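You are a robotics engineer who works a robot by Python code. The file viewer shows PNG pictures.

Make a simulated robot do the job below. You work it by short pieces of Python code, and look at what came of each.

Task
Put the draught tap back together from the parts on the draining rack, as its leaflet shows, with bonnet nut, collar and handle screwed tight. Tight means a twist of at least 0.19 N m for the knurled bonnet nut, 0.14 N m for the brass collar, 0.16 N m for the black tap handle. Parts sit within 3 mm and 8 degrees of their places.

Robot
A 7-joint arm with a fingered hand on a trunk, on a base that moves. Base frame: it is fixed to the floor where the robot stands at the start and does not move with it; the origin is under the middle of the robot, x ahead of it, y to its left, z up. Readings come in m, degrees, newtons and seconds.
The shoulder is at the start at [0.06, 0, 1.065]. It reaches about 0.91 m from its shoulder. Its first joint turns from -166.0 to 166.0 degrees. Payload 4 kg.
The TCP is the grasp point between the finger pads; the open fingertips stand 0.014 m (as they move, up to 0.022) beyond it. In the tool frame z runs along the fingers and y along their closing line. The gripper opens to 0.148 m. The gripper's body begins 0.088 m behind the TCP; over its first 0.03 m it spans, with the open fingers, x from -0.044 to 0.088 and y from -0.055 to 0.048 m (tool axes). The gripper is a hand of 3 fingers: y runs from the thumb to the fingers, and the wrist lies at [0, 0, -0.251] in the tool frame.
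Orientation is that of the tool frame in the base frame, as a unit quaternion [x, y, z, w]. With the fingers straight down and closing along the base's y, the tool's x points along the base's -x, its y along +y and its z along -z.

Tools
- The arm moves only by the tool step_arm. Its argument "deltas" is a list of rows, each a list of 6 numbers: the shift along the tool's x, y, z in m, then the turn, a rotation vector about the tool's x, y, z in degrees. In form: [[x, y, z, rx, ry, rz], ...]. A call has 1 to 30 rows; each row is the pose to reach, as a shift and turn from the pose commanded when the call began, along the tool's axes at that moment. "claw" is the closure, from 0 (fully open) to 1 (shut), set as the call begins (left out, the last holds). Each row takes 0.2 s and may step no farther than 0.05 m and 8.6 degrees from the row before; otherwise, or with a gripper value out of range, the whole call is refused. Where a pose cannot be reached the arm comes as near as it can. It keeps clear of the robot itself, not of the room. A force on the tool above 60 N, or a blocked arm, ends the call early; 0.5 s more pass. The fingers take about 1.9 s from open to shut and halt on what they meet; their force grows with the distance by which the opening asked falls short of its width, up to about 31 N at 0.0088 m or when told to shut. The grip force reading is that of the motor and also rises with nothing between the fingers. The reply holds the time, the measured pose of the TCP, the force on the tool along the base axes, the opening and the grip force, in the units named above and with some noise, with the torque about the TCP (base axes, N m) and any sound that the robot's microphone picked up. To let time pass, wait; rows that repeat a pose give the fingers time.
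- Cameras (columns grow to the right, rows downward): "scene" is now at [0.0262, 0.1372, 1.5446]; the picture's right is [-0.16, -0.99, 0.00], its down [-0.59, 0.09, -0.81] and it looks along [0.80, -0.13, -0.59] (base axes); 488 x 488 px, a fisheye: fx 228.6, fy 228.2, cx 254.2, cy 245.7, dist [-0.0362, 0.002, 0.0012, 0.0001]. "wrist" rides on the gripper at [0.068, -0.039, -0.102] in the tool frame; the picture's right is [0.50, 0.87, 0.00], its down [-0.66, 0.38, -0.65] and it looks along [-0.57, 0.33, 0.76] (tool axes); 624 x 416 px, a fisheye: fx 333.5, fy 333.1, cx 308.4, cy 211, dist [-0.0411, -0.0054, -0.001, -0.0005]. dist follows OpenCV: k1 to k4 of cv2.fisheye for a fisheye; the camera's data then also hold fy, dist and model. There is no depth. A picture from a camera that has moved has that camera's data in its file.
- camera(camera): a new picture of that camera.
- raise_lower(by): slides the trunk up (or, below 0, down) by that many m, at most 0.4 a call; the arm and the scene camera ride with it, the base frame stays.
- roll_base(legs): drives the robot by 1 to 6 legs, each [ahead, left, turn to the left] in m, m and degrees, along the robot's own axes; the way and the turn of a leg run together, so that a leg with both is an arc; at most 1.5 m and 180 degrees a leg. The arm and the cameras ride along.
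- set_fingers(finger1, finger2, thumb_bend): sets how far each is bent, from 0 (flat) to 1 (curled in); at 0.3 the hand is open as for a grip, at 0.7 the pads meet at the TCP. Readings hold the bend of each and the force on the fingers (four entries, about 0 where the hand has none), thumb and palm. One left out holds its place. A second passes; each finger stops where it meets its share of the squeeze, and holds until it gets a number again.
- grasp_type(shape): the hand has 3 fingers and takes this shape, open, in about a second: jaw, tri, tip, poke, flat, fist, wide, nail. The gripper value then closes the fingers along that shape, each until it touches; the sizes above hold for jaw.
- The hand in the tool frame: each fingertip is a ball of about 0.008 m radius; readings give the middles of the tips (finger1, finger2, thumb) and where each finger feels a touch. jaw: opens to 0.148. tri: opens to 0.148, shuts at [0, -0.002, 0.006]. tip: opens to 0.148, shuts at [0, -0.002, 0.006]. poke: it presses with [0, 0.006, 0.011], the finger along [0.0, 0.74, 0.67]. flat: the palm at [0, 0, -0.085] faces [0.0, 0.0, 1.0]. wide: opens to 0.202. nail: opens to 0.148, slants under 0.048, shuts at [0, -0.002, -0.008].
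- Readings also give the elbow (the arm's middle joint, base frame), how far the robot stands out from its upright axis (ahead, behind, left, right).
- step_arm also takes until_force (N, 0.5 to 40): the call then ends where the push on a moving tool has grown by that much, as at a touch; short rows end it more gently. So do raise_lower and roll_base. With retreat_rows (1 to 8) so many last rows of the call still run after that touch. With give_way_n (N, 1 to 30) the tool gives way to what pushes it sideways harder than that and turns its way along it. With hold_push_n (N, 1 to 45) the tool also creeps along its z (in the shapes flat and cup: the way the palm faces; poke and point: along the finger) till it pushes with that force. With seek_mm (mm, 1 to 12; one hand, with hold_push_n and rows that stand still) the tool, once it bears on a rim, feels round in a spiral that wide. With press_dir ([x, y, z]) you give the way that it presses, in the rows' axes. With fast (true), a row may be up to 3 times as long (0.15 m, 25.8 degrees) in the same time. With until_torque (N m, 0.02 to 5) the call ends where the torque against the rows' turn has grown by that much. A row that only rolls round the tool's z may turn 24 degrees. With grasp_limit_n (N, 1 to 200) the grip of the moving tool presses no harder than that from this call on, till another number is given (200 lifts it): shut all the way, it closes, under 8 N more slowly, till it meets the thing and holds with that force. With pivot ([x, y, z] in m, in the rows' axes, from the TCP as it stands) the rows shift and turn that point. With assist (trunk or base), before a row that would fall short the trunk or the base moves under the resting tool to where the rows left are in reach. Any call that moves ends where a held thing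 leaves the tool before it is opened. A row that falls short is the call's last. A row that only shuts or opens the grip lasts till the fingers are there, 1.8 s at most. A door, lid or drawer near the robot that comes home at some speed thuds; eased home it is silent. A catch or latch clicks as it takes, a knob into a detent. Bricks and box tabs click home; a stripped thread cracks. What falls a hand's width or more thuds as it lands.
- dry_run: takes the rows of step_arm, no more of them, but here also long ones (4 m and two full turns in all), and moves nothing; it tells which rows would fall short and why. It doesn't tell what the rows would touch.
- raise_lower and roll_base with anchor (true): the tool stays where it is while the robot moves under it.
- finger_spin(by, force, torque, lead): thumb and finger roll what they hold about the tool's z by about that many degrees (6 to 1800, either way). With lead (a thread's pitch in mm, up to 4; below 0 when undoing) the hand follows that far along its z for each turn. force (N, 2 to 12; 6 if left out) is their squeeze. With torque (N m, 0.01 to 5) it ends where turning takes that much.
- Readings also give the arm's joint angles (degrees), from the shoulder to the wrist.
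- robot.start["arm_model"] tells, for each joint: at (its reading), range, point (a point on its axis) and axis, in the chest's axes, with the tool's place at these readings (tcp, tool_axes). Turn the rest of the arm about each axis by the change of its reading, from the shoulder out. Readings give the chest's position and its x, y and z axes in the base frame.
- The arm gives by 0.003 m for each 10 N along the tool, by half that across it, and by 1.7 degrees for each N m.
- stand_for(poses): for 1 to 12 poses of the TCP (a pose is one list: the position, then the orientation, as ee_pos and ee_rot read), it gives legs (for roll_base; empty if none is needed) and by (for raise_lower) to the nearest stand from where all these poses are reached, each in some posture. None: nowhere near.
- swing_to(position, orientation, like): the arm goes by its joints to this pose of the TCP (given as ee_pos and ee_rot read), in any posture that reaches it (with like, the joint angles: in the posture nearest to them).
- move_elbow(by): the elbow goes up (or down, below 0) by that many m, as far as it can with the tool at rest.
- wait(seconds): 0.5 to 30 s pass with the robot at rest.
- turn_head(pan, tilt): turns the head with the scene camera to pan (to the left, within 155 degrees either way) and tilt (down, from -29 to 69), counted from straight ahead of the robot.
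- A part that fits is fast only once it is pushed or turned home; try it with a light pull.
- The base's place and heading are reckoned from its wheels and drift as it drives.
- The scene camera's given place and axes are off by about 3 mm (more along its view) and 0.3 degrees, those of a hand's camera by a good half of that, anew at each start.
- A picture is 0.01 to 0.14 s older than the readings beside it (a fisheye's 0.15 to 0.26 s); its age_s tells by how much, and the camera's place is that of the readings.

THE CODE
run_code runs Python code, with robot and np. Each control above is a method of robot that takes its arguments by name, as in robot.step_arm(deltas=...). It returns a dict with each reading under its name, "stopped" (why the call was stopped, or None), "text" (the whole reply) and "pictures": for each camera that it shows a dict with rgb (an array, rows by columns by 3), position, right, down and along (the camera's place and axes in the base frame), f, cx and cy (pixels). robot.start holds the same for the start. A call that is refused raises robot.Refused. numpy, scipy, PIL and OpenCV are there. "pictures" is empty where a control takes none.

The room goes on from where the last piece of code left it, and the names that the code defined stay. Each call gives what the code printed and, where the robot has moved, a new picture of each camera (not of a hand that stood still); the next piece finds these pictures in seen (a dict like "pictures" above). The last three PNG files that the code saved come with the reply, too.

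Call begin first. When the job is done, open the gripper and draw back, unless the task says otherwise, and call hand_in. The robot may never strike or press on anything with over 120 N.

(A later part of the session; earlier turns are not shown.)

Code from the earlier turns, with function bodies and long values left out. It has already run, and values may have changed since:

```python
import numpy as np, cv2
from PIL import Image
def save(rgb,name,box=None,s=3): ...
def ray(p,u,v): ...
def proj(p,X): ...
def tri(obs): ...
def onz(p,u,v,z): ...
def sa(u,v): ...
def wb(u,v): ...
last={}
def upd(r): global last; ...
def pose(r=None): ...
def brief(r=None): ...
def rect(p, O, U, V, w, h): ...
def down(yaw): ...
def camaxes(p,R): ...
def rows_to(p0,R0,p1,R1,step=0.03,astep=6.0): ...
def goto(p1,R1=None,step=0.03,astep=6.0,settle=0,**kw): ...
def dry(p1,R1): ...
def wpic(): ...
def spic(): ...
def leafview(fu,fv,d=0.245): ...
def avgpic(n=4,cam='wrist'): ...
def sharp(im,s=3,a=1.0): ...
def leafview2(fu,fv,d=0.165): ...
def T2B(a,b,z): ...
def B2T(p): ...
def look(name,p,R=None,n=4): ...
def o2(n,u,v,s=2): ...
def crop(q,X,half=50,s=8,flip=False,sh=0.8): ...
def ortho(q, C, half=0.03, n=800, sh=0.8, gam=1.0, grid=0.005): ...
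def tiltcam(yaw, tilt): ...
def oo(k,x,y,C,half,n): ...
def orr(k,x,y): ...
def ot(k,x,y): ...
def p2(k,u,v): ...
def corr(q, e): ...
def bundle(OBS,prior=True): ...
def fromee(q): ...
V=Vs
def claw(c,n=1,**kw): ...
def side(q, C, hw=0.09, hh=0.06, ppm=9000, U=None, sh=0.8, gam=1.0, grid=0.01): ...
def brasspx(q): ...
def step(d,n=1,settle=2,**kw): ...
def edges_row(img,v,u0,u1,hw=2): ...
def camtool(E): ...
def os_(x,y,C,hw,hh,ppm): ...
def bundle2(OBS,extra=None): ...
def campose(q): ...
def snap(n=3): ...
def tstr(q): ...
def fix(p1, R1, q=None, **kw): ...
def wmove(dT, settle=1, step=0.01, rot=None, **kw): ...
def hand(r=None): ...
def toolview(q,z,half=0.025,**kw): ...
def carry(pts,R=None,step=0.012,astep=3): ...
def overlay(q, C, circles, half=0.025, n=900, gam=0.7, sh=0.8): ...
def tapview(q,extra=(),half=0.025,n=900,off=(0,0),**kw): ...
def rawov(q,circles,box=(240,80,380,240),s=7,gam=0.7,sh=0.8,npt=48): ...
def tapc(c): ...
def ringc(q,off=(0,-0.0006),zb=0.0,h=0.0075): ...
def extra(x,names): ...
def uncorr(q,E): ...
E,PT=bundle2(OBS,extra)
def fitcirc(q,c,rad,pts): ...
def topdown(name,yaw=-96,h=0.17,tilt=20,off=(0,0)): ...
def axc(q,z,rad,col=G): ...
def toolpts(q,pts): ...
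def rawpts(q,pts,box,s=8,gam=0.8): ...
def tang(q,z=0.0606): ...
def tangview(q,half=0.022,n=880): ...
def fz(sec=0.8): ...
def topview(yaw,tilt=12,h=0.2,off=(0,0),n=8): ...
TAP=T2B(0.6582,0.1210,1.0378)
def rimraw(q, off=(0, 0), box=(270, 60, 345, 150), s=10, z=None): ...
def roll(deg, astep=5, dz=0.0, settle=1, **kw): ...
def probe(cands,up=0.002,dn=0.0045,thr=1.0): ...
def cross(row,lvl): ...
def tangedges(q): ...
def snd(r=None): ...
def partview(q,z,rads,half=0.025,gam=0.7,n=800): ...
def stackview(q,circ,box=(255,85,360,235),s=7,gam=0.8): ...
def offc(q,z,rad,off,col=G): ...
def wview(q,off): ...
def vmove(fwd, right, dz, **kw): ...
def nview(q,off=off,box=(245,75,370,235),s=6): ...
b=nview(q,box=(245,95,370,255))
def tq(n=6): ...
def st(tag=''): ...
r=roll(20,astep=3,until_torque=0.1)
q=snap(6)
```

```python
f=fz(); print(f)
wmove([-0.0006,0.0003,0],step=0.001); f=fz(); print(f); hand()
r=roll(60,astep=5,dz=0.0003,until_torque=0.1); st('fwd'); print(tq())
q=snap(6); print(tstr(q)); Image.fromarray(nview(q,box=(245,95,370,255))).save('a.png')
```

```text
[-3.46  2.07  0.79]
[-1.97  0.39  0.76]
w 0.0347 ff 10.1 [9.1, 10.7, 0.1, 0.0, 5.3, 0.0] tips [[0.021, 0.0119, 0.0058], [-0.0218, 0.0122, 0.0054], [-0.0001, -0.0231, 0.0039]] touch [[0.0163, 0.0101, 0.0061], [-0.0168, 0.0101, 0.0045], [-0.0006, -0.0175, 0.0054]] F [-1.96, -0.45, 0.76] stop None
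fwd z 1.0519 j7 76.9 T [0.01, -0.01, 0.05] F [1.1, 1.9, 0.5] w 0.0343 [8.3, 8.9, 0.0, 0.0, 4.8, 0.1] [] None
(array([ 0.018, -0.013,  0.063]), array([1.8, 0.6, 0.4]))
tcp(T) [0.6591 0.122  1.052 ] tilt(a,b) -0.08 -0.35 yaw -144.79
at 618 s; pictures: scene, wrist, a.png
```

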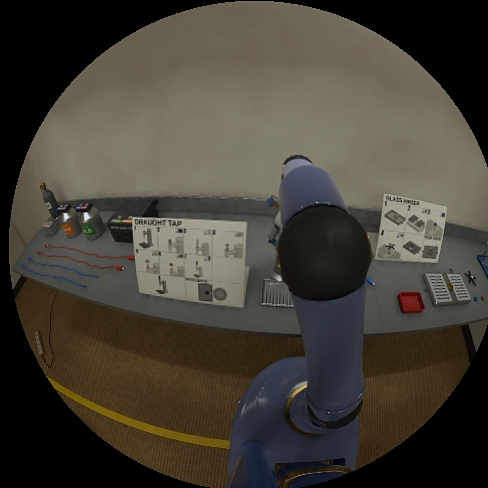

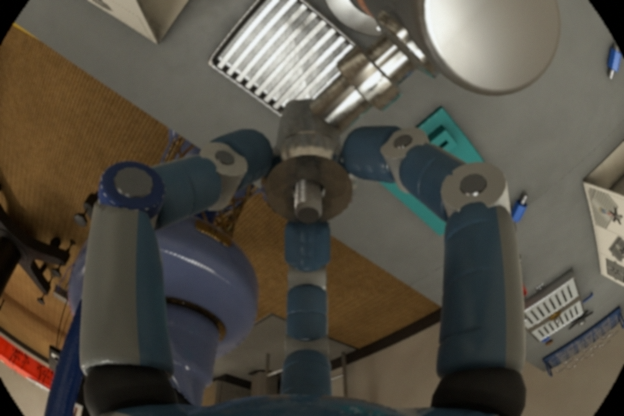

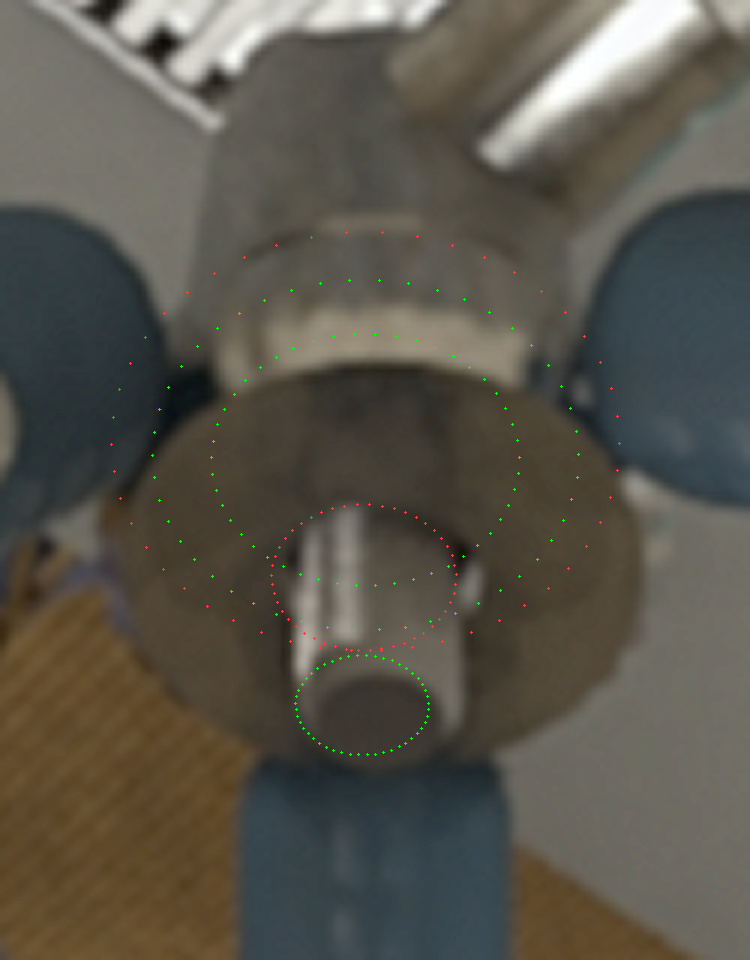

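```python
r=roll(80,astep=5,hold_push_n=3,until_torque=0.1); st('fwd'); print(tq())
z0=last['ee_pos'][2]
r=wmove([0,0,0.002],step=0.0005,until_force=5); st('pull'); print(fz())
r=wmove([0,0,-0.0015],step=0.0005,until_force=6); st('back'); print(fz())
q=snap(6); print(tstr(q)); Image.fromarray(nview(q,box=(245,95,370,255))).save('a.png')
```

```text
fwd z 1.0506 j7 148.7 T [0.03, -0.04, 0.07] F [6.4, -0.2, 2.9] w 0.0353 [10.5, 9.0, 0.0, 0.1, 8.4, 0.1] [] None
(array([-0.005, -0.03 ,  0.047]), array([ 5.1, -2.2,  3.2]))
pull z 1.051 j7 148.8 T [-0.04, -0.02, 0.04] F [6.0, -0.6, -1.1] w 0.0349 [9.4, 8.6, 0.1, 0.0, 7.7, 0.0] [] None
[ 5.48 -2.07 -1.18]
back z 1.0508 j7 148.7 T [-0.03, -0.06, 0.04] F [3.1, -0.5, 0.3] w 0.0349 [9.7, 9.4, 0.0, 0.0, 6.9, 0.1] [] None
[ 3.82 -2.29  0.4 ]
tcp(T) [0.6594 0.1215 1.0519] tilt(a,b) 0.10 -0.15 yaw 135.29
at 628 s; pictures: scene, wrist, a.png
```

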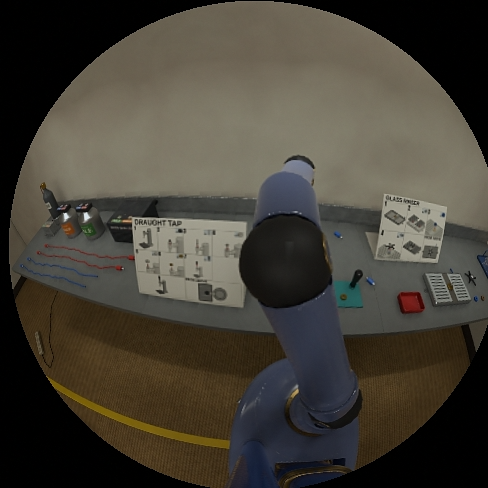

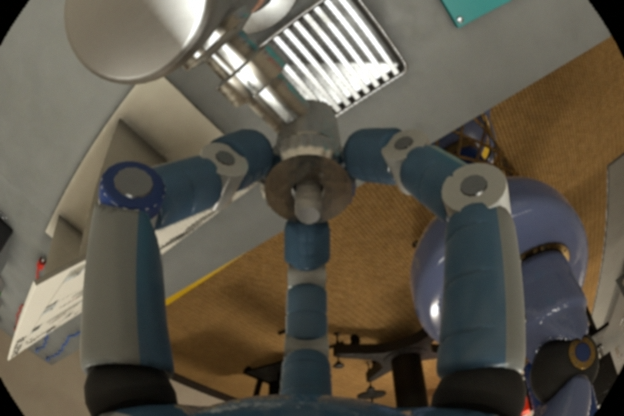

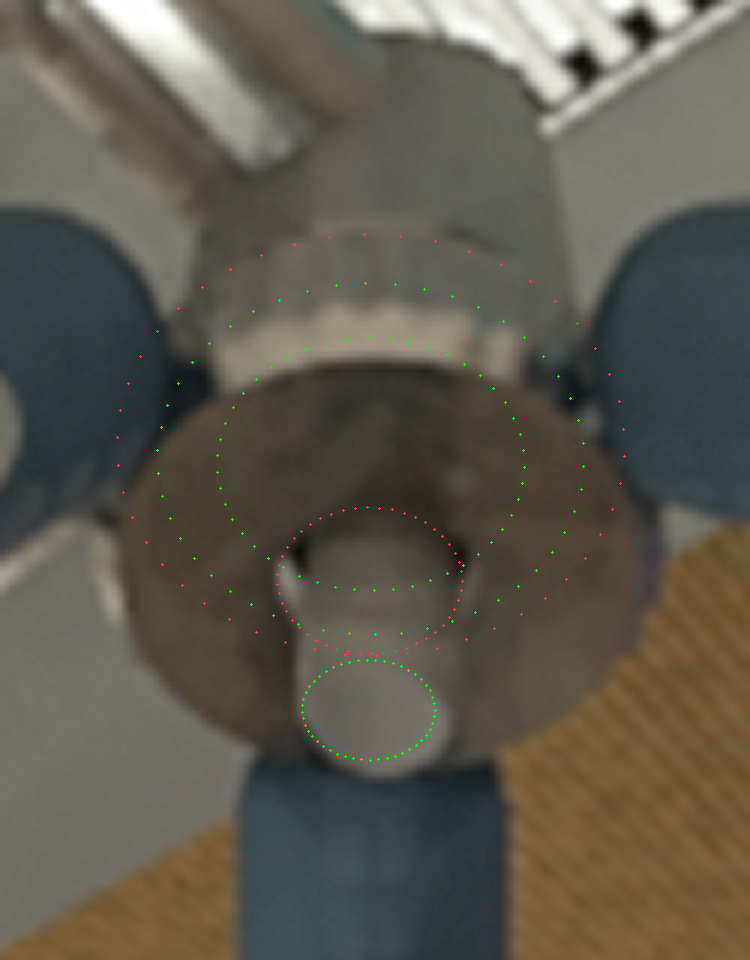

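```python
claw(0.70,n=3); hand()
r=roll(-140,astep=12,until_torque=0.1); st('rew')
r=roll(-140,astep=12,until_torque=0.1); st('rew')
q=snap(6); print(tstr(q)); off=(0,0); Image.fromarray(nview(q,off,box=(245,95,370,255))).save('a.png')
```

```text
w 0.0448 ff 0.0 [0.0, 0.0, 0.1, 0.1, 0.0, 0.0] tips [[0.0261, 0.0148, 0.006], [-0.0266, 0.0152, 0.006], [0.0002, -0.0303, 0.0058]] touch None F [0.75, 0.12, 0.51] stop None
rew z 1.0505 j7 21.4 T [0.01, 0.01, 0.0] F [-1.0, 0.6, -0.2] w 0.0448 [0.0, 0.0, 0.0, 0.0, 0.0, 0.0] [] None
rew z 1.0498 j7 -111.9 T [0.02, -0.02, 0.02] F [0.1, 0.7, 0.2] w 0.0448 [0.0, 0.0, 0.1, 0.1, 0.0, 0.0] [] None
tcp(T) [0.6592 0.1208 1.0501] tilt(a,b) -0.43 -0.31 yaw 55.32
at 637 s; pictures: scene, wrist, a.png
```

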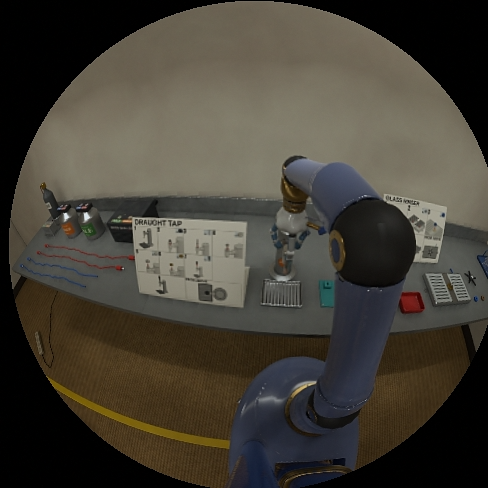

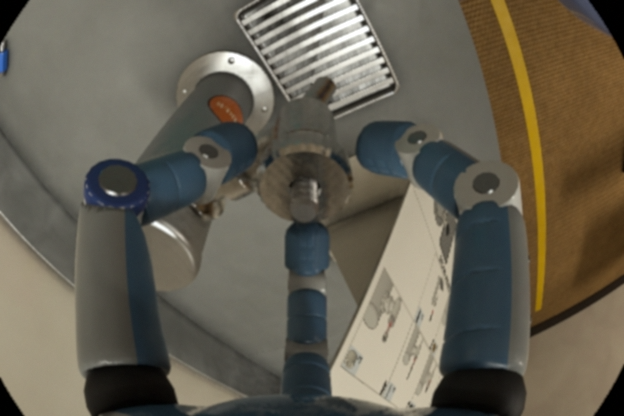

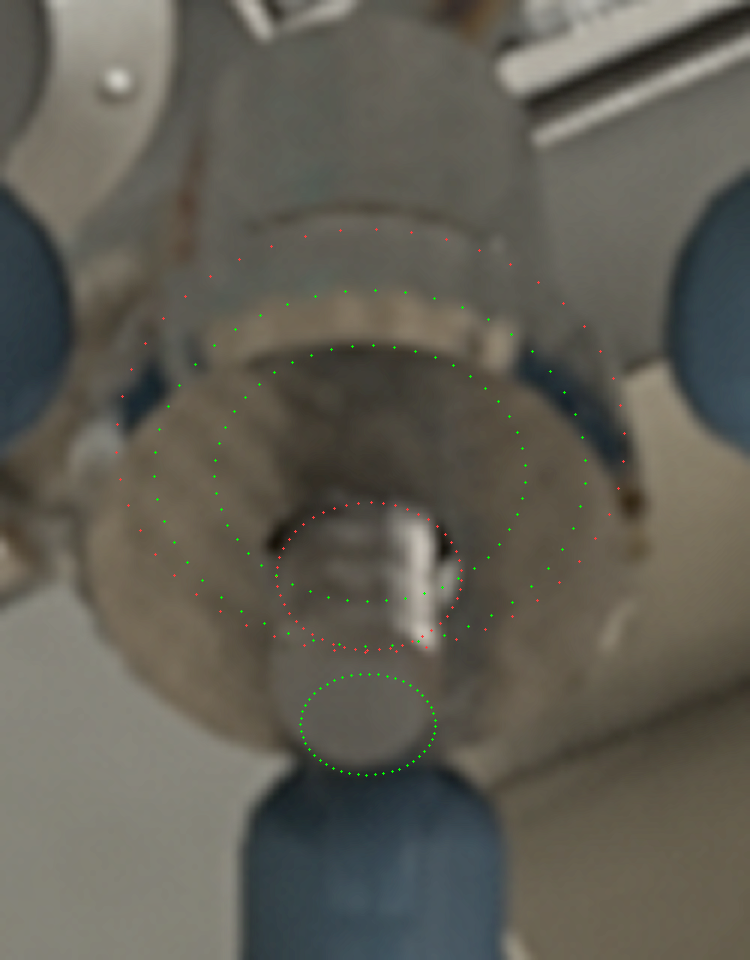

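```python
vmove(-0.3,-0.6,0,rot=[0.25,-0.2,0],step=0.001)
claw(1.0,n=4,grasp_limit_n=10); upd(robot.wait(seconds=1)); hand()
def relax(gain=0.25e-3,maxd=0.0012):
    f=fz(0.6); d=np.clip(f[:2]*gain,-maxd,maxd)
    if np.linalg.norm(f[:2])>1.5: wmove([d[0],d[1],0],step=0.001)
    return f
def screw(total,seg=70,lim=0.12,push=2.5,astep=6):
    done=0
    while done<total-1:
        f=relax()
        a=min(seg,total-done)
        r=roll(a,astep=astep,hold_push_n=push,until_torque=lim); done+=a; st('%d'%done)
        if r['stopped']: return False
    return True
ok=screw(270); print(tq())
q=snap(6); print(tstr(q)); Image.fromarray(nview(q,off,box=(245,95,370,255))).save('a.png')
```

```text
w 0.0342 ff 7.5 [6.5, 6.0, 0.0, 0.0, 5.7, 0.1] tips [[0.021, 0.0121, 0.0061], [-0.021, 0.0115, 0.0059], [-0.0002, -0.0248, 0.0066]] touch [[0.0159, 0.009, 0.0061], [-0.0159, 0.0084, 0.0061], [-0.001, -0.0187, 0.0061]] F [-1.0, 0.01, 0.1] stop None
70 z 1.048 j7 -44.4 T [0.03, 0.0, 0.02] F [1.2, -0.3, 1.9] w 0.0356 [8.0, 8.3, 0.0, 0.0, 8.3, 0.1] [] None
140 z 1.0467 j7 22.7 T [-0.01, 0.0, 0.05] F [0.2, -0.7, 3.3] w 0.0358 [8.7, 9.1, 0.0, 0.0, 9.7, 0.0] [] None
210 z 1.0463 j7 89.0 T [0.0, -0.01, 0.07] F [0.1, -0.3, 3.3] w 0.0358 [8.7, 9.0, 0.0, 0.0, 8.9, 0.0] [] None
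270 z 1.0477 j7 144.3 T [-0.01, -0.02, 0.07] F [0.0, -2.2, 2.7] w 0.0364 [8.6, 8.9, 0.0, 0.0, 9.8, 0.0] [] None
(array([-0.025, -0.018,  0.025]), array([-0.7, -1.5,  2.7]))
tcp(T) [0.6581 0.1204 1.0458] tilt(a,b) 0.21 0.28 yaw 145.29
at 656 s; pictures: scene, wrist, a.png
```

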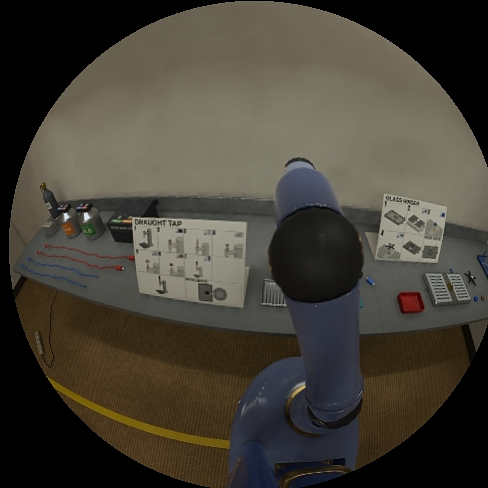

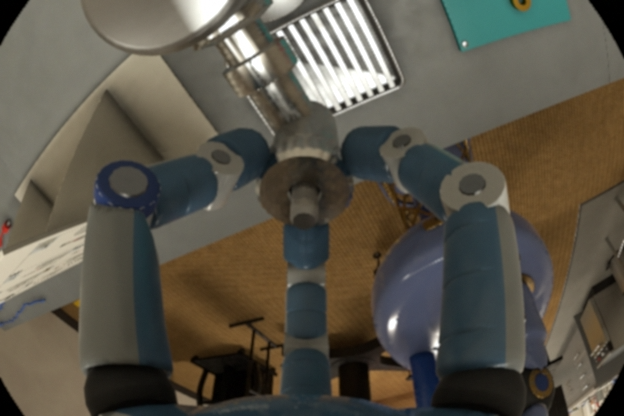

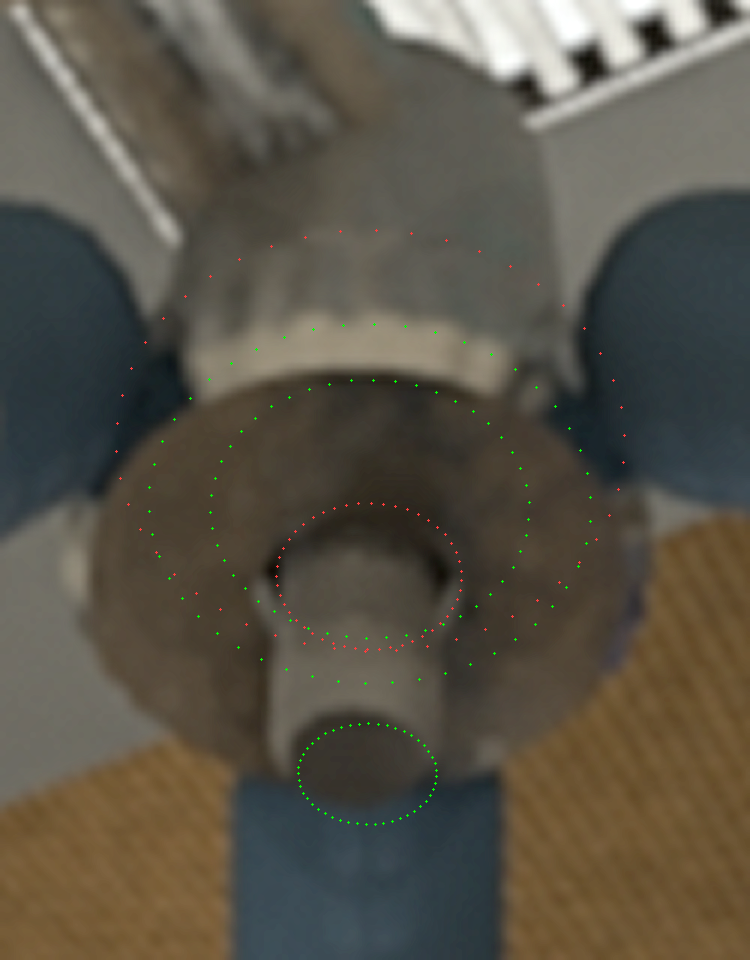

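```python
def regrip(openc,back=270,lim=10,up=0.0):
    claw(openc,n=3)
    if up: wmove([0,0,up],step=0.002)
    for a in (back/2,back/2):
        r=roll(-a,astep=12,until_torque=0.1)
        if r['stopped']: st('rewind'); return False
    claw(1.0,n=4,grasp_limit_n=lim); upd(robot.wait(seconds=1.0)); st('gripped'); return True
ok=regrip(0.70,270,10,up=0.0008)
if ok: ok=screw(270)
print(tq())
q=snap(6); print(tstr(q)); Image.fromarray(nview(q,off,box=(245,95,370,255))).save('a.png')
```

```text
gripped z 1.0466 j7 -110.0 T [0.01, -0.05, 0.01] F [2.7, 0.8, 0.0] w 0.0325 [8.4, 9.0, 0.0, 0.0, 10.4, 0.0] [] None
70 z 1.045 j7 -42.0 T [-0.02, -0.02, 0.01] F [1.0, -2.2, 4.0] w 0.0327 [9.0, 9.7, 0.0, 0.1, 10.8, 0.0] [] None
140 z 1.0447 j7 25.0 T [-0.01, 0.03, 0.03] F [-2.5, -0.7, 2.1] w 0.0322 [9.3, 8.6, 0.0, 0.0, 11.0, 0.0] [] None
210 z 1.045 j7 91.9 T [-0.01, 0.02, 0.04] F [-1.5, 2.5, 1.1] w 0.0324 [10.4, 8.4, 0.1, 0.1, 10.9, 0.0] [] None
270 z 1.0438 j7 148.1 T [0.04, 0.02, 0.03] F [-0.5, 1.9, 2.3] w 0.0327 [10.1, 9.1, 0.0, 0.1, 10.6, 0.0] [] None
(array([0.007, 0.033, 0.   ]), array([0.2, 2.1, 1.3]))
tcp(T) [0.6584 0.1208 1.0431] tilt(a,b) 0.05 0.23 yaw 145.62
at 686 s; pictures: scene, wrist, a.png
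```

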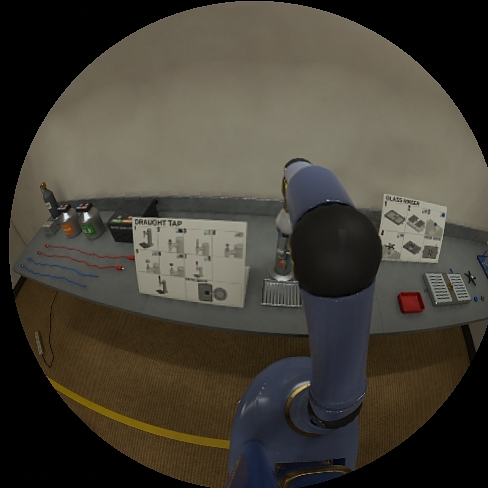

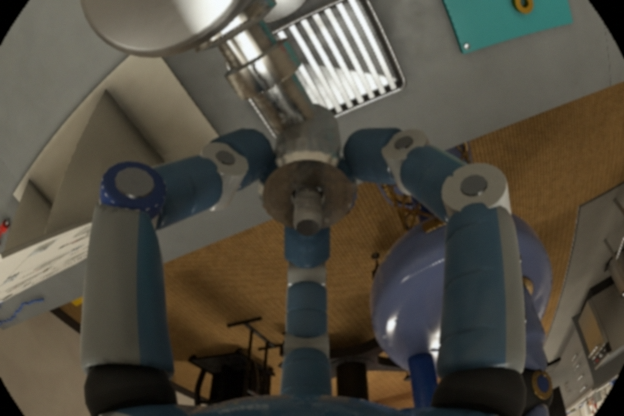

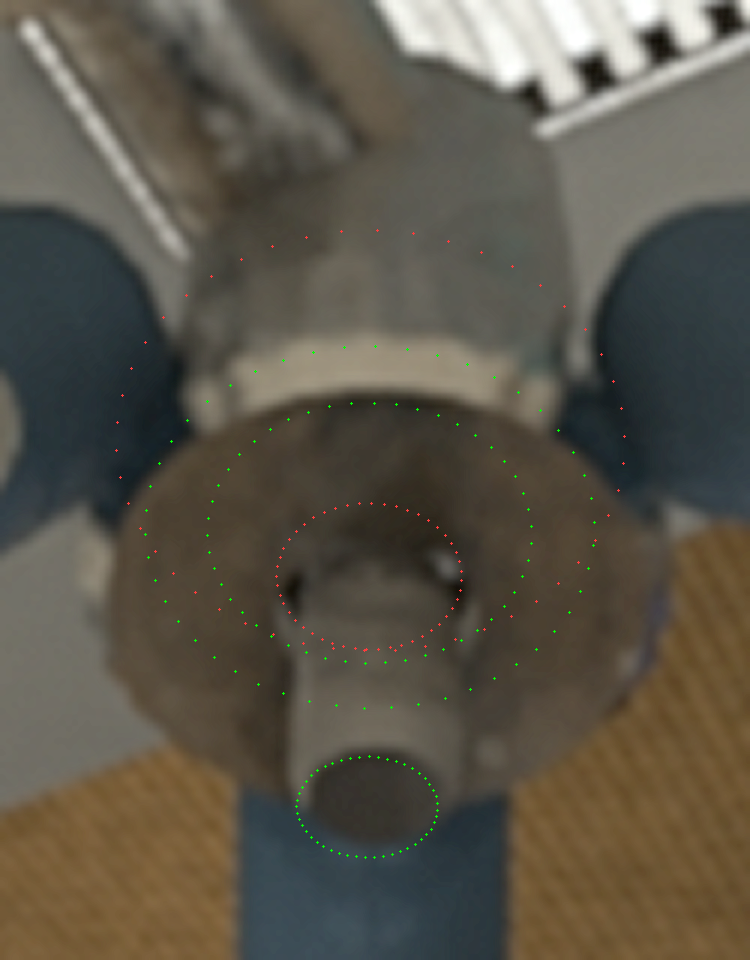

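```python
ok=regrip(0.70,270,10,up=0.0028)
if ok: ok=screw(270,push=1.5)
print(tq())
q=snap(6); print(tstr(q)); Image.fromarray(nview(q,off,box=(245,95,370,255))).save('a.png')
```

```text
gripped z 1.0455 j7 -108.7 T [0.0, 0.01, -0.04] F [0.0, -1.9, -0.5] w 0.0321 [6.5, 6.5, 0.0, 0.0, 7.5, 0.0] [] None
70 z 1.0452 j7 -41.2 T [-0.04, 0.01, 0.06] F [1.0, -0.3, 1.8] w 0.0335 [8.5, 9.1, 0.0, 0.1, 11.0, 0.1] [] None
140 z 1.0448 j7 26.3 T [0.01, -0.01, 0.01] F [0.8, -1.0, 2.0] w 0.0332 [7.1, 7.5, 0.0, 0.0, 8.9, 0.0] [] None
210 z 1.0448 j7 93.2 T [0.0, 0.01, 0.01] F [0.3, -1.2, 0.3] w 0.0331 [9.0, 8.4, 0.1, 0.0, 10.3, 0.0] [] None
270 z 1.0446 j7 149.8 T [-0.01, 0.01, 0.06] F [-1.5, -0.2, 1.5] w 0.033 [6.5, 7.2, 0.1, 0.1, 8.7, 0.1] [] None
(array([0.003, 0.002, 0.01 ]), array([-0.9, -0.5,  1.2]))
tcp(T) [0.6592 0.1207 1.0429] tilt(a,b) 0.25 0.15 yaw 145.59
at 713 s; pictures: scene, wrist, a.png
```

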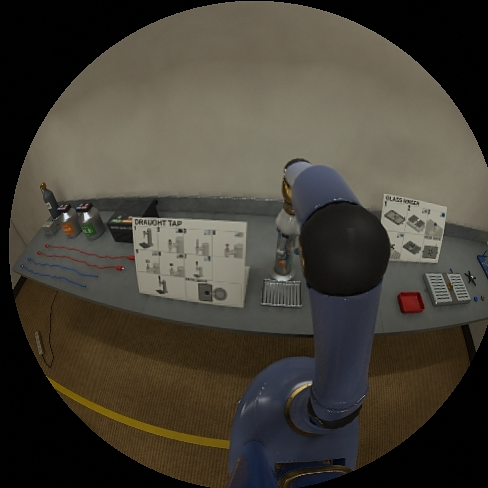

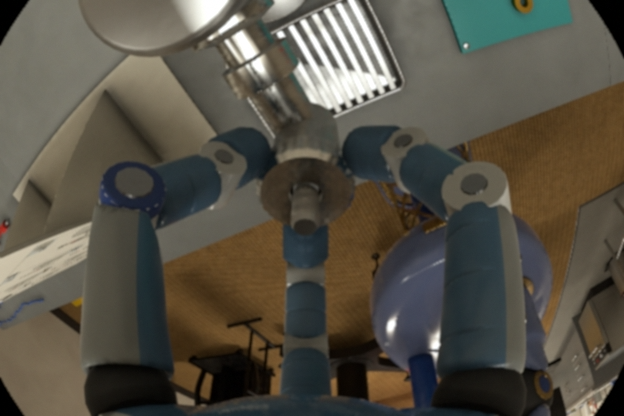

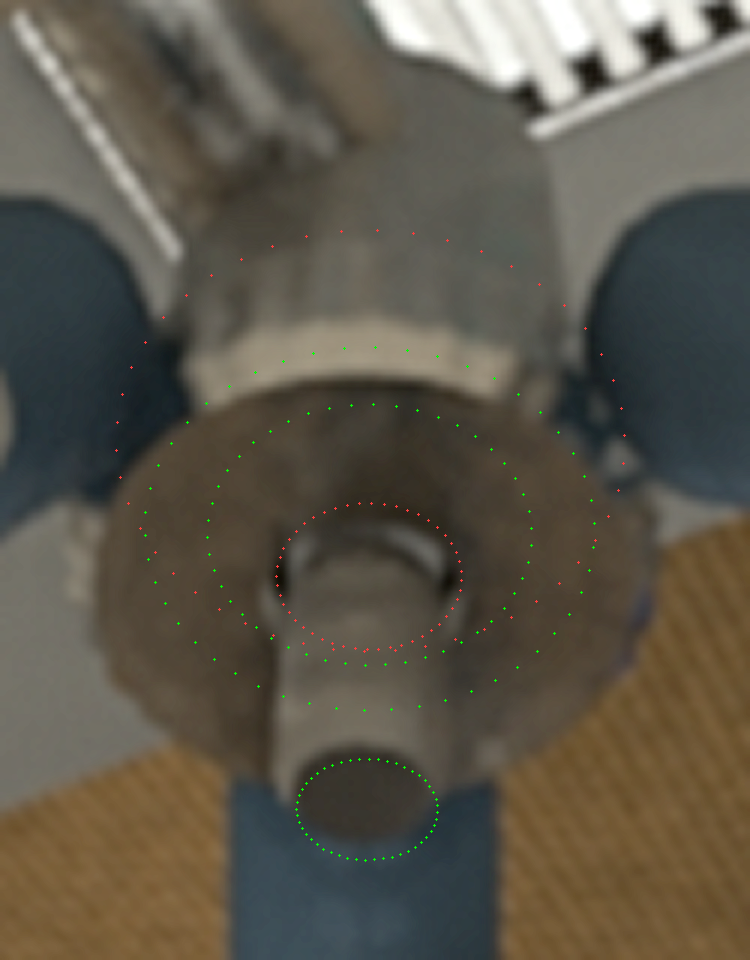

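```python
ok=regrip(0.70,270,12,up=0.0015)
if ok: ok=screw(270,push=1.5)
print(tq())
q=snap(6); print(tstr(q)); Image.fromarray(nview(q,off,box=(245,95,370,255))).save('a.png')
```

```text
gripped z 1.0433 j7 -107.4 T [0.02, -0.01, 0.04] F [1.1, 0.1, 0.5] w 0.0328 [9.9, 10.9, 0.0, 0.0, 10.7, 0.0] [] None
70 z 1.0429 j7 -39.7 T [-0.05, 0.01, 0.03] F [-0.9, -2.6, 0.6] w 0.0332 [11.7, 10.8, 0.0, 0.1, 12.4, 0.1] [] None
140 z 1.0432 j7 28.0 T [-0.04, 0.01, 0.06] F [-2.7, -0.8, 0.5] w 0.0336 [9.6, 11.4, 0.0, 0.0, 11.3, 0.0] [] None
210 z 1.0429 j7 95.1 T [0.02, 0.01, 0.05] F [2.0, 2.7, 0.3] w 0.0334 [10.7, 9.6, 0.0, 0.0, 11.3, 0.0] [] None
270 z 1.0425 j7 152.5 T [0.02, -0.02, 0.02] F [2.0, 1.7, 1.5] w 0.0319 [7.7, 7.8, 0.0, 0.1, 8.6, 0.0] [] None
(array([ 0.005, -0.005,  0.02 ]), array([2.6, 0. , 0.6]))
tcp(T) [0.6583 0.1212 1.0422] tilt(a,b) 0.09 0.00 yaw 145.41
at 742 s; pictures: scene, wrist, a.png
```

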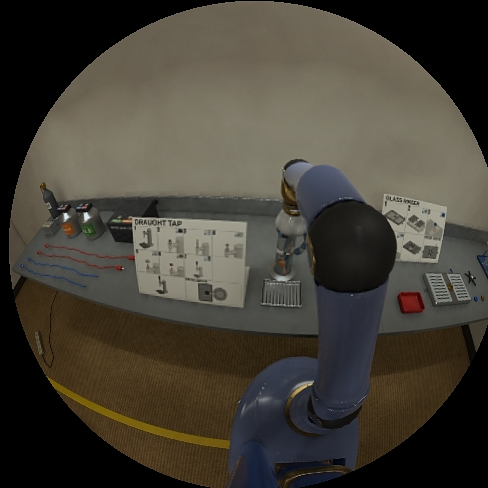

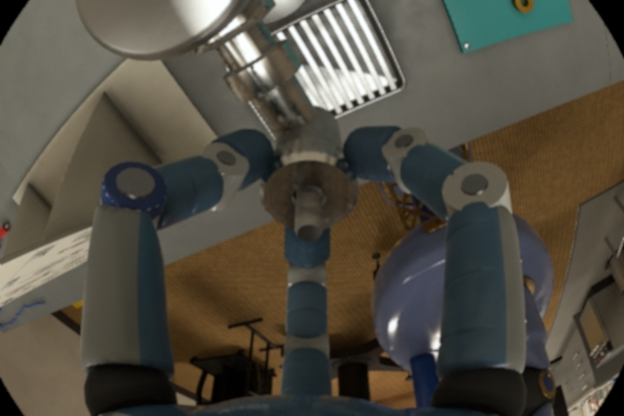

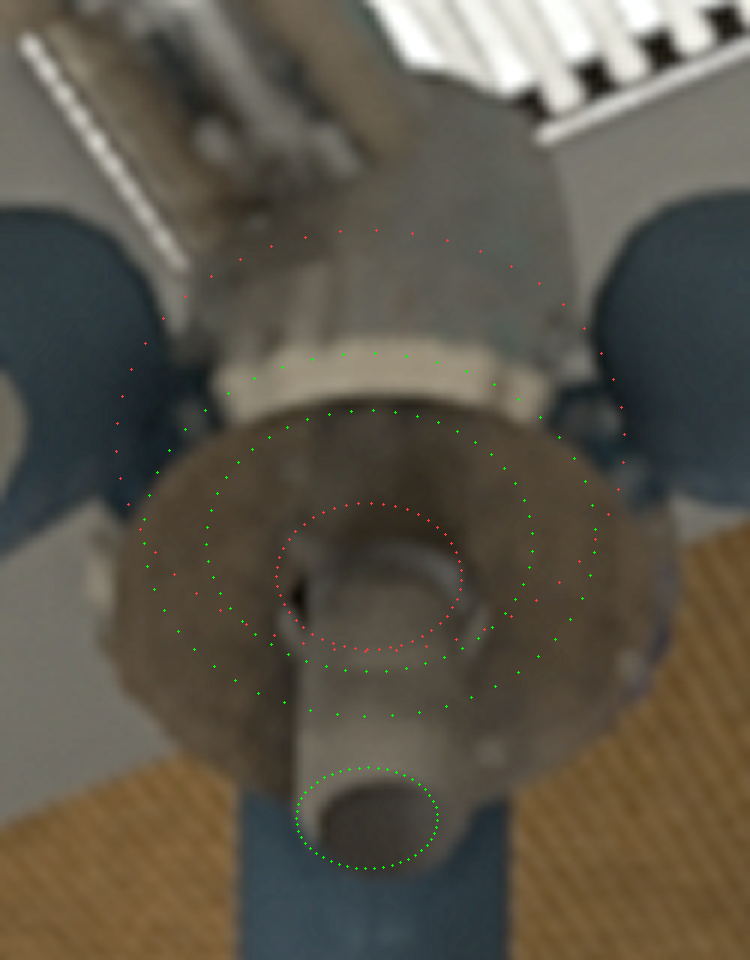

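```python
for i in range(2):
    ok=regrip(0.70,270,12,up=0.0015)
    if ok: ok=screw(270,push=1.5,seg=90)
    if not ok: break
print(tq())
q=snap(6); print(tstr(q)); Image.fromarray(nview(q,off,box=(245,95,370,255))).save('a.png')
```

```text
gripped z 1.0425 j7 -105.4 T [0.01, -0.02, 0.04] F [0.7, -0.8, -0.6] w 0.0318 [6.9, 7.7, 0.1, 0.1, 9.9, 0.1] [] None
90 z 1.0417 j7 -18.7 T [-0.02, -0.02, 0.05] F [3.4, -1.1, 2.0] w 0.0325 [9.5, 12.3, 0.0, 0.0, 12.8, 0.0] [] None
180 z 1.0412 j7 67.4 T [-0.04, 0.01, 0.12] F [-0.9, -5.0, 1.0] w 0.0325 [10.9, 10.5, 0.0, 0.0, 12.8, 0.1] [] None
270 z 1.0407 j7 83.4 T [0.03, -0.01, 0.2] F [-0.9, -0.6, 0.4] w 0.0333 [12.0, 10.7, 0.1, 0.1, 11.4, 0.1] [] stopped in row 4: the torque grew by the amount asked; the commanded pose is now the measured one
(array([0.005, 0.018, 0.27 ]), array([-1.5,  0.1,  3. ]))
tcp(T) [0.6581 0.1208 1.0406] tilt(a,b) -0.37 0.20 yaw -141.18
at 768 s; pictures: scene, wrist, a.png
```

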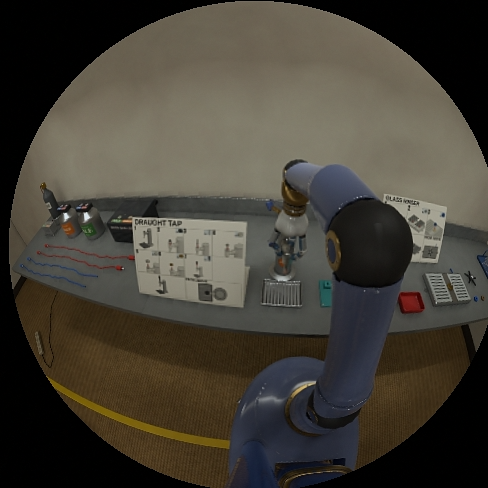

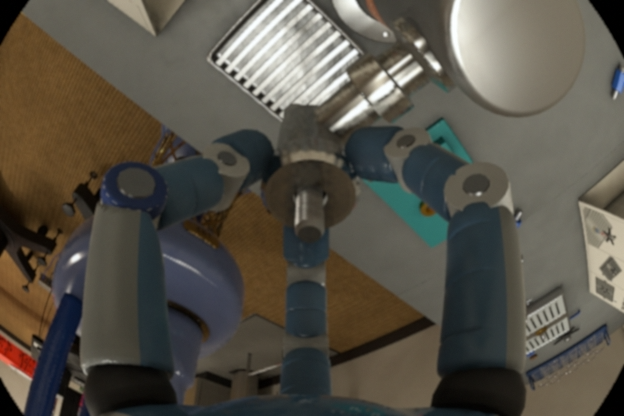

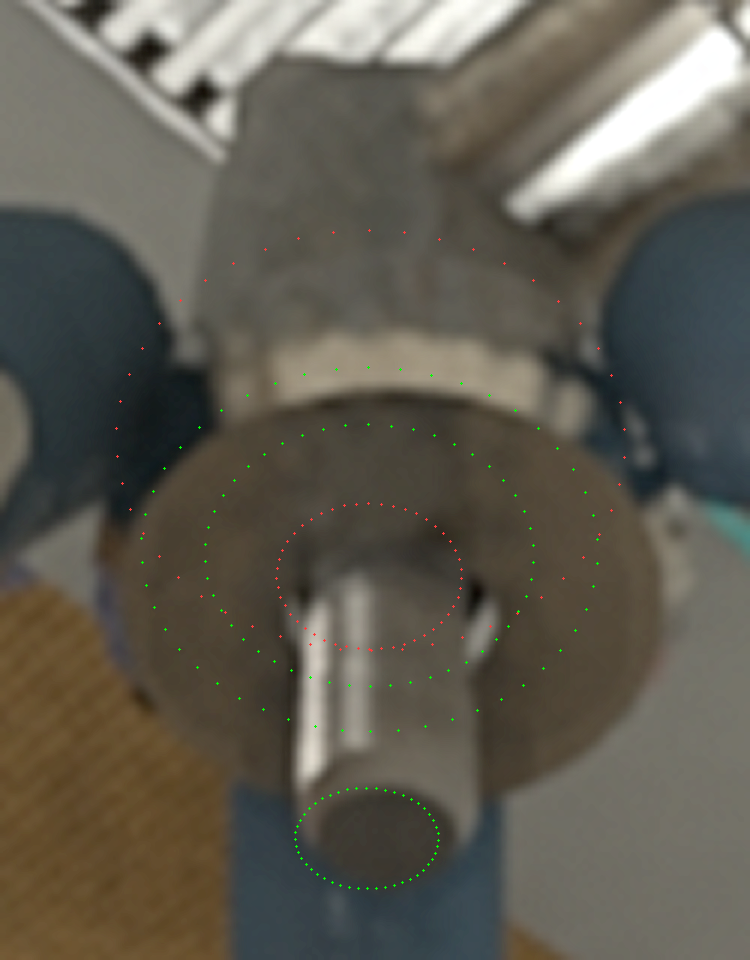

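```python
print(tq(8))
r=roll(2.5,astep=1); st('+2.5'); print(tq(8))
```

```text
(array([-0.022,  0.01 ,  0.234]), array([-2.,  1.,  3.]))
+2.5 z 1.0401 j7 85.6 T [0.0, 0.02, 0.29] F [-1.8, 0.1, 1.6] w 0.033 [13.1, 12.5, 0.0, 0.1, 11.1, 0.0] [] None
(array([-0.024,  0.027,  0.246]), array([-2. ,  0.8,  1. ]))
at 774 s; pictures: scene, wrist
```

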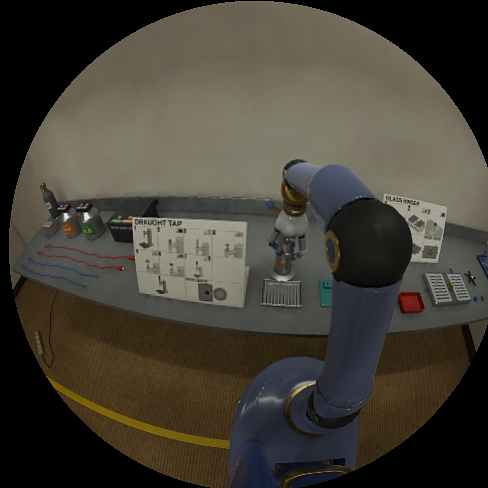

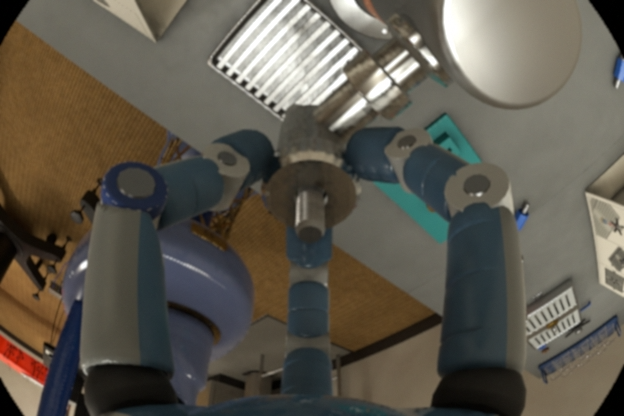

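```python
for k in range(3):
    r=roll(2.5,astep=1); st('+2.5'); T,F=tq(5); print(T,F)
    if T[2]>0.285: break
claw(0.68,n=3); st('open')
vmove(0,0,50,step=0.008)
goto(np.r_[TAP[:2],1.10],down(-66),astep=8)
q=snap(8); print(tstr(q)); Image.fromarray(rawov(q,[],(245,75,370,200),8)).save('a.png'); V['nut_done']=uncorr(q,E)
```

```text
+2.5 z 1.0416 j7 88.3 T [0.0, 0.03, 0.21] F [-0.8, 2.7, 1.2] w 0.0317 [11.6, 11.8, 0.1, 0.1, 10.1, 0.0] [] None
[0.004 0.058 0.21 ] [0.9 2.5 1.1]
+2.5 z 1.0412 j7 90.4 T [0.04, 0.0, 0.27] F [1.5, 3.8, 4.0] w 0.0316 [12.9, 11.7, 0.0, 0.0, 11.4, 0.0] [] None
[0.01  0.042 0.268] [3.3 2.6 2.8]
+2.5 z 1.0412 j7 92.4 T [0.0, -0.02, 0.29] F [1.8, 3.5, 3.3] w 0.0316 [11.9, 11.5, 0.0, 0.0, 12.4, 0.1] [] None
[0.024 0.012 0.044] [ 0.4 -1.6  1.9]
open z 1.041 j7 93.0 T [0.0, -0.03, 0.02] F [1.0, 0.1, -0.2] w 0.0486 [0.0, 0.0, 0.0, 0.1, 0.0, 0.0] [] None
tcp(T) [0.6578 0.1194 1.0996] tilt(a,b) 0.01 -0.31 yaw -66.09
at 788 s; pictures: scene, wrist, a.png
```

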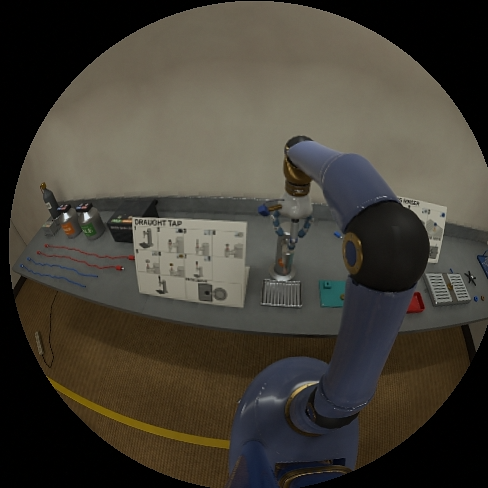

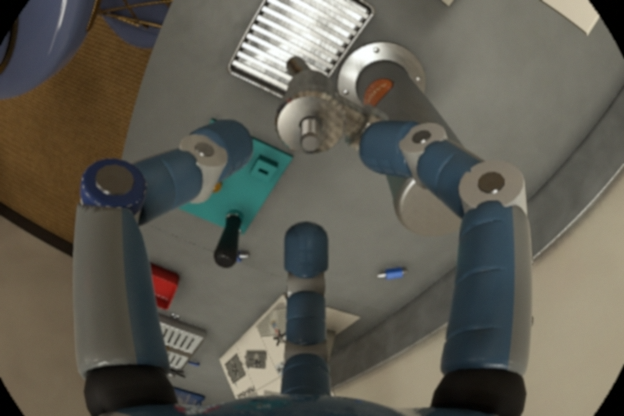

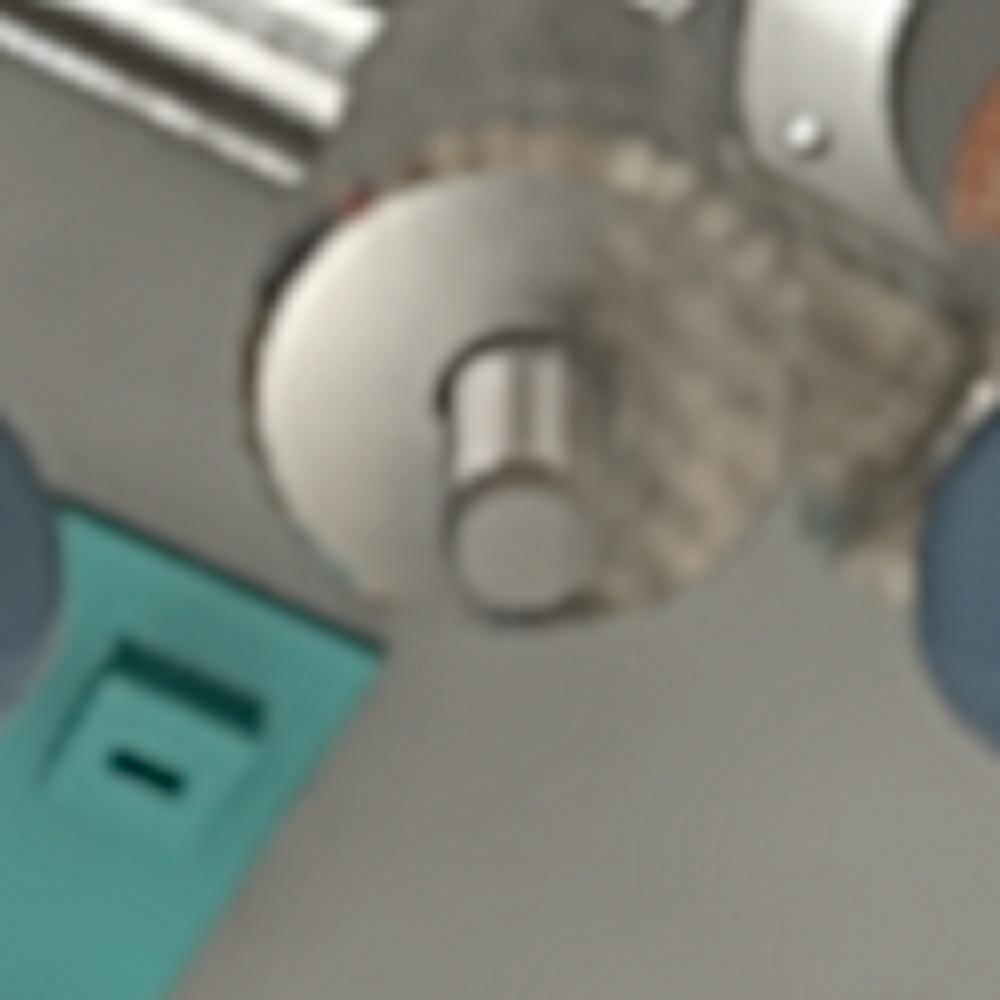

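```python
KNOWN=set(['time_s','ee_pos','ee_rot','contact_force','mean force','ft_torque','gripper_width','finger_force','shape','bend','finger forces','fingertips','touch','joint angles','elbow','trunk travel left (down, up)','robot x, y, heading','stands out','chest position','chest axes','head pan, tilt',"joints allow a turn about the tool's z of"])
def upd(r):
    global last
    last=r
    for l in r['text'].split('\n'):
        if l.split(':')[0] not in KNOWN and not l.startswith('stopped in row') and l.strip(): print('   >>',r['time_s'],l)
    return r
vmove(0,1.0,-30,step=0.006,until_force=3)
q=snap(4); a=nview(q,(0,0),box=(245,95,370,255))
vmove(0,0,-27,step=0.003,until_force=3)
q=snap(6); print(tstr(q)); b=nview(q,(0,0),box=(245,95,370,255))
Image.fromarray(np.hstack([a,b])).save('a.png')
```

```text
tcp(T) [0.659  0.1205 1.0432] tilt(a,b) 0.10 -0.28 yaw -66.21
at 793 s; pictures: scene, wrist, a.png
```

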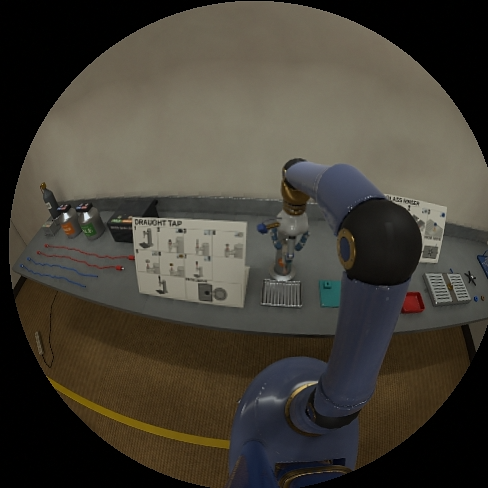

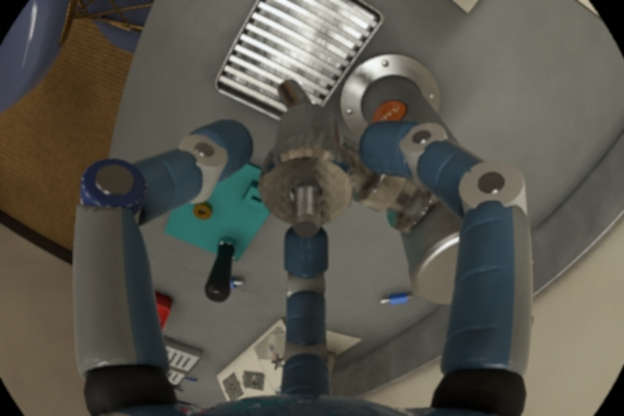

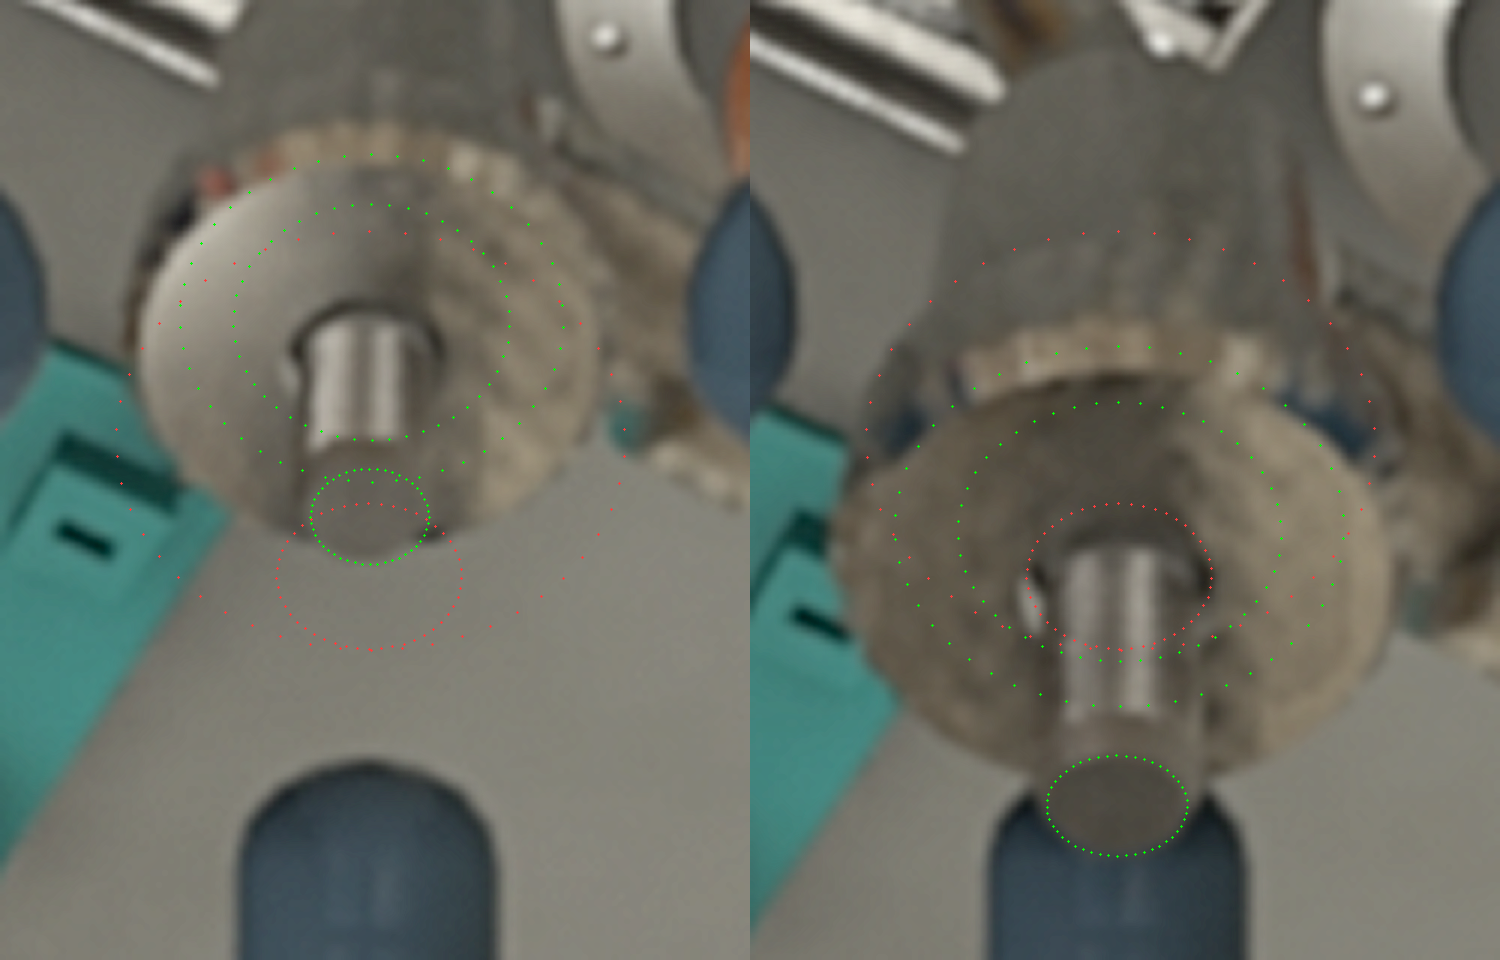

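```python
vmove(0,-0.3,-1.0,step=0.001)
claw(1.0,n=4,grasp_limit_n=20); upd(robot.wait(seconds=1.5)); st('gripped'); print(tq(4))
def tighten(goal,stepdeg=2.0,nmax=15,n=3):
    tot=0
    for k in range(nmax):
        r=roll(stepdeg,astep=1.0); tot+=stepdeg; t1=r['ft_torque'][2]; T,F=tq(n); print(tot,t1,T,F,last['finger forces'],last['gripper_width'])
        if T[2]>goal: return True
    return False
tighten(0.27,2.0,10)
```

```text
gripped z 1.0417 j7 11.4 T [-0.03, 0.02, 0.03] F [-1.2, -3.5, -0.1] w 0.0341 [17.0, 16.5, 0.1, 0.0, 18.1, 0.0] [] None
(array([-0.008,  0.005,  0.082]), array([-1.9, -1.6,  0.4]))
2.0 0.1 [-0.02   0.01   0.113] [-3.9 -3.3 -0.2] [16.8, 18.1, 0.0, 0.0, 19.2, 0.0] 0.0343
4.0 0.08 [-0.02   0.023  0.137] [-3.1 -0.6  0.1] [17.5, 17.9, 0.1, 0.0, 18.7, 0.0] 0.0342
6.0 0.23 [-0.033  0.027  0.237] [-1.   0.2 -2.3] [17.1, 19.4, 0.0, 0.0, 16.9, 0.0] 0.0339
8.0 0.32 [-0.05   0.017  0.307] [-1.6  0.1 -2.8] [16.9, 19.9, 0.0, 0.0, 16.5, 0.0] 0.0339
at 806 s; pictures: scene, wrist
```

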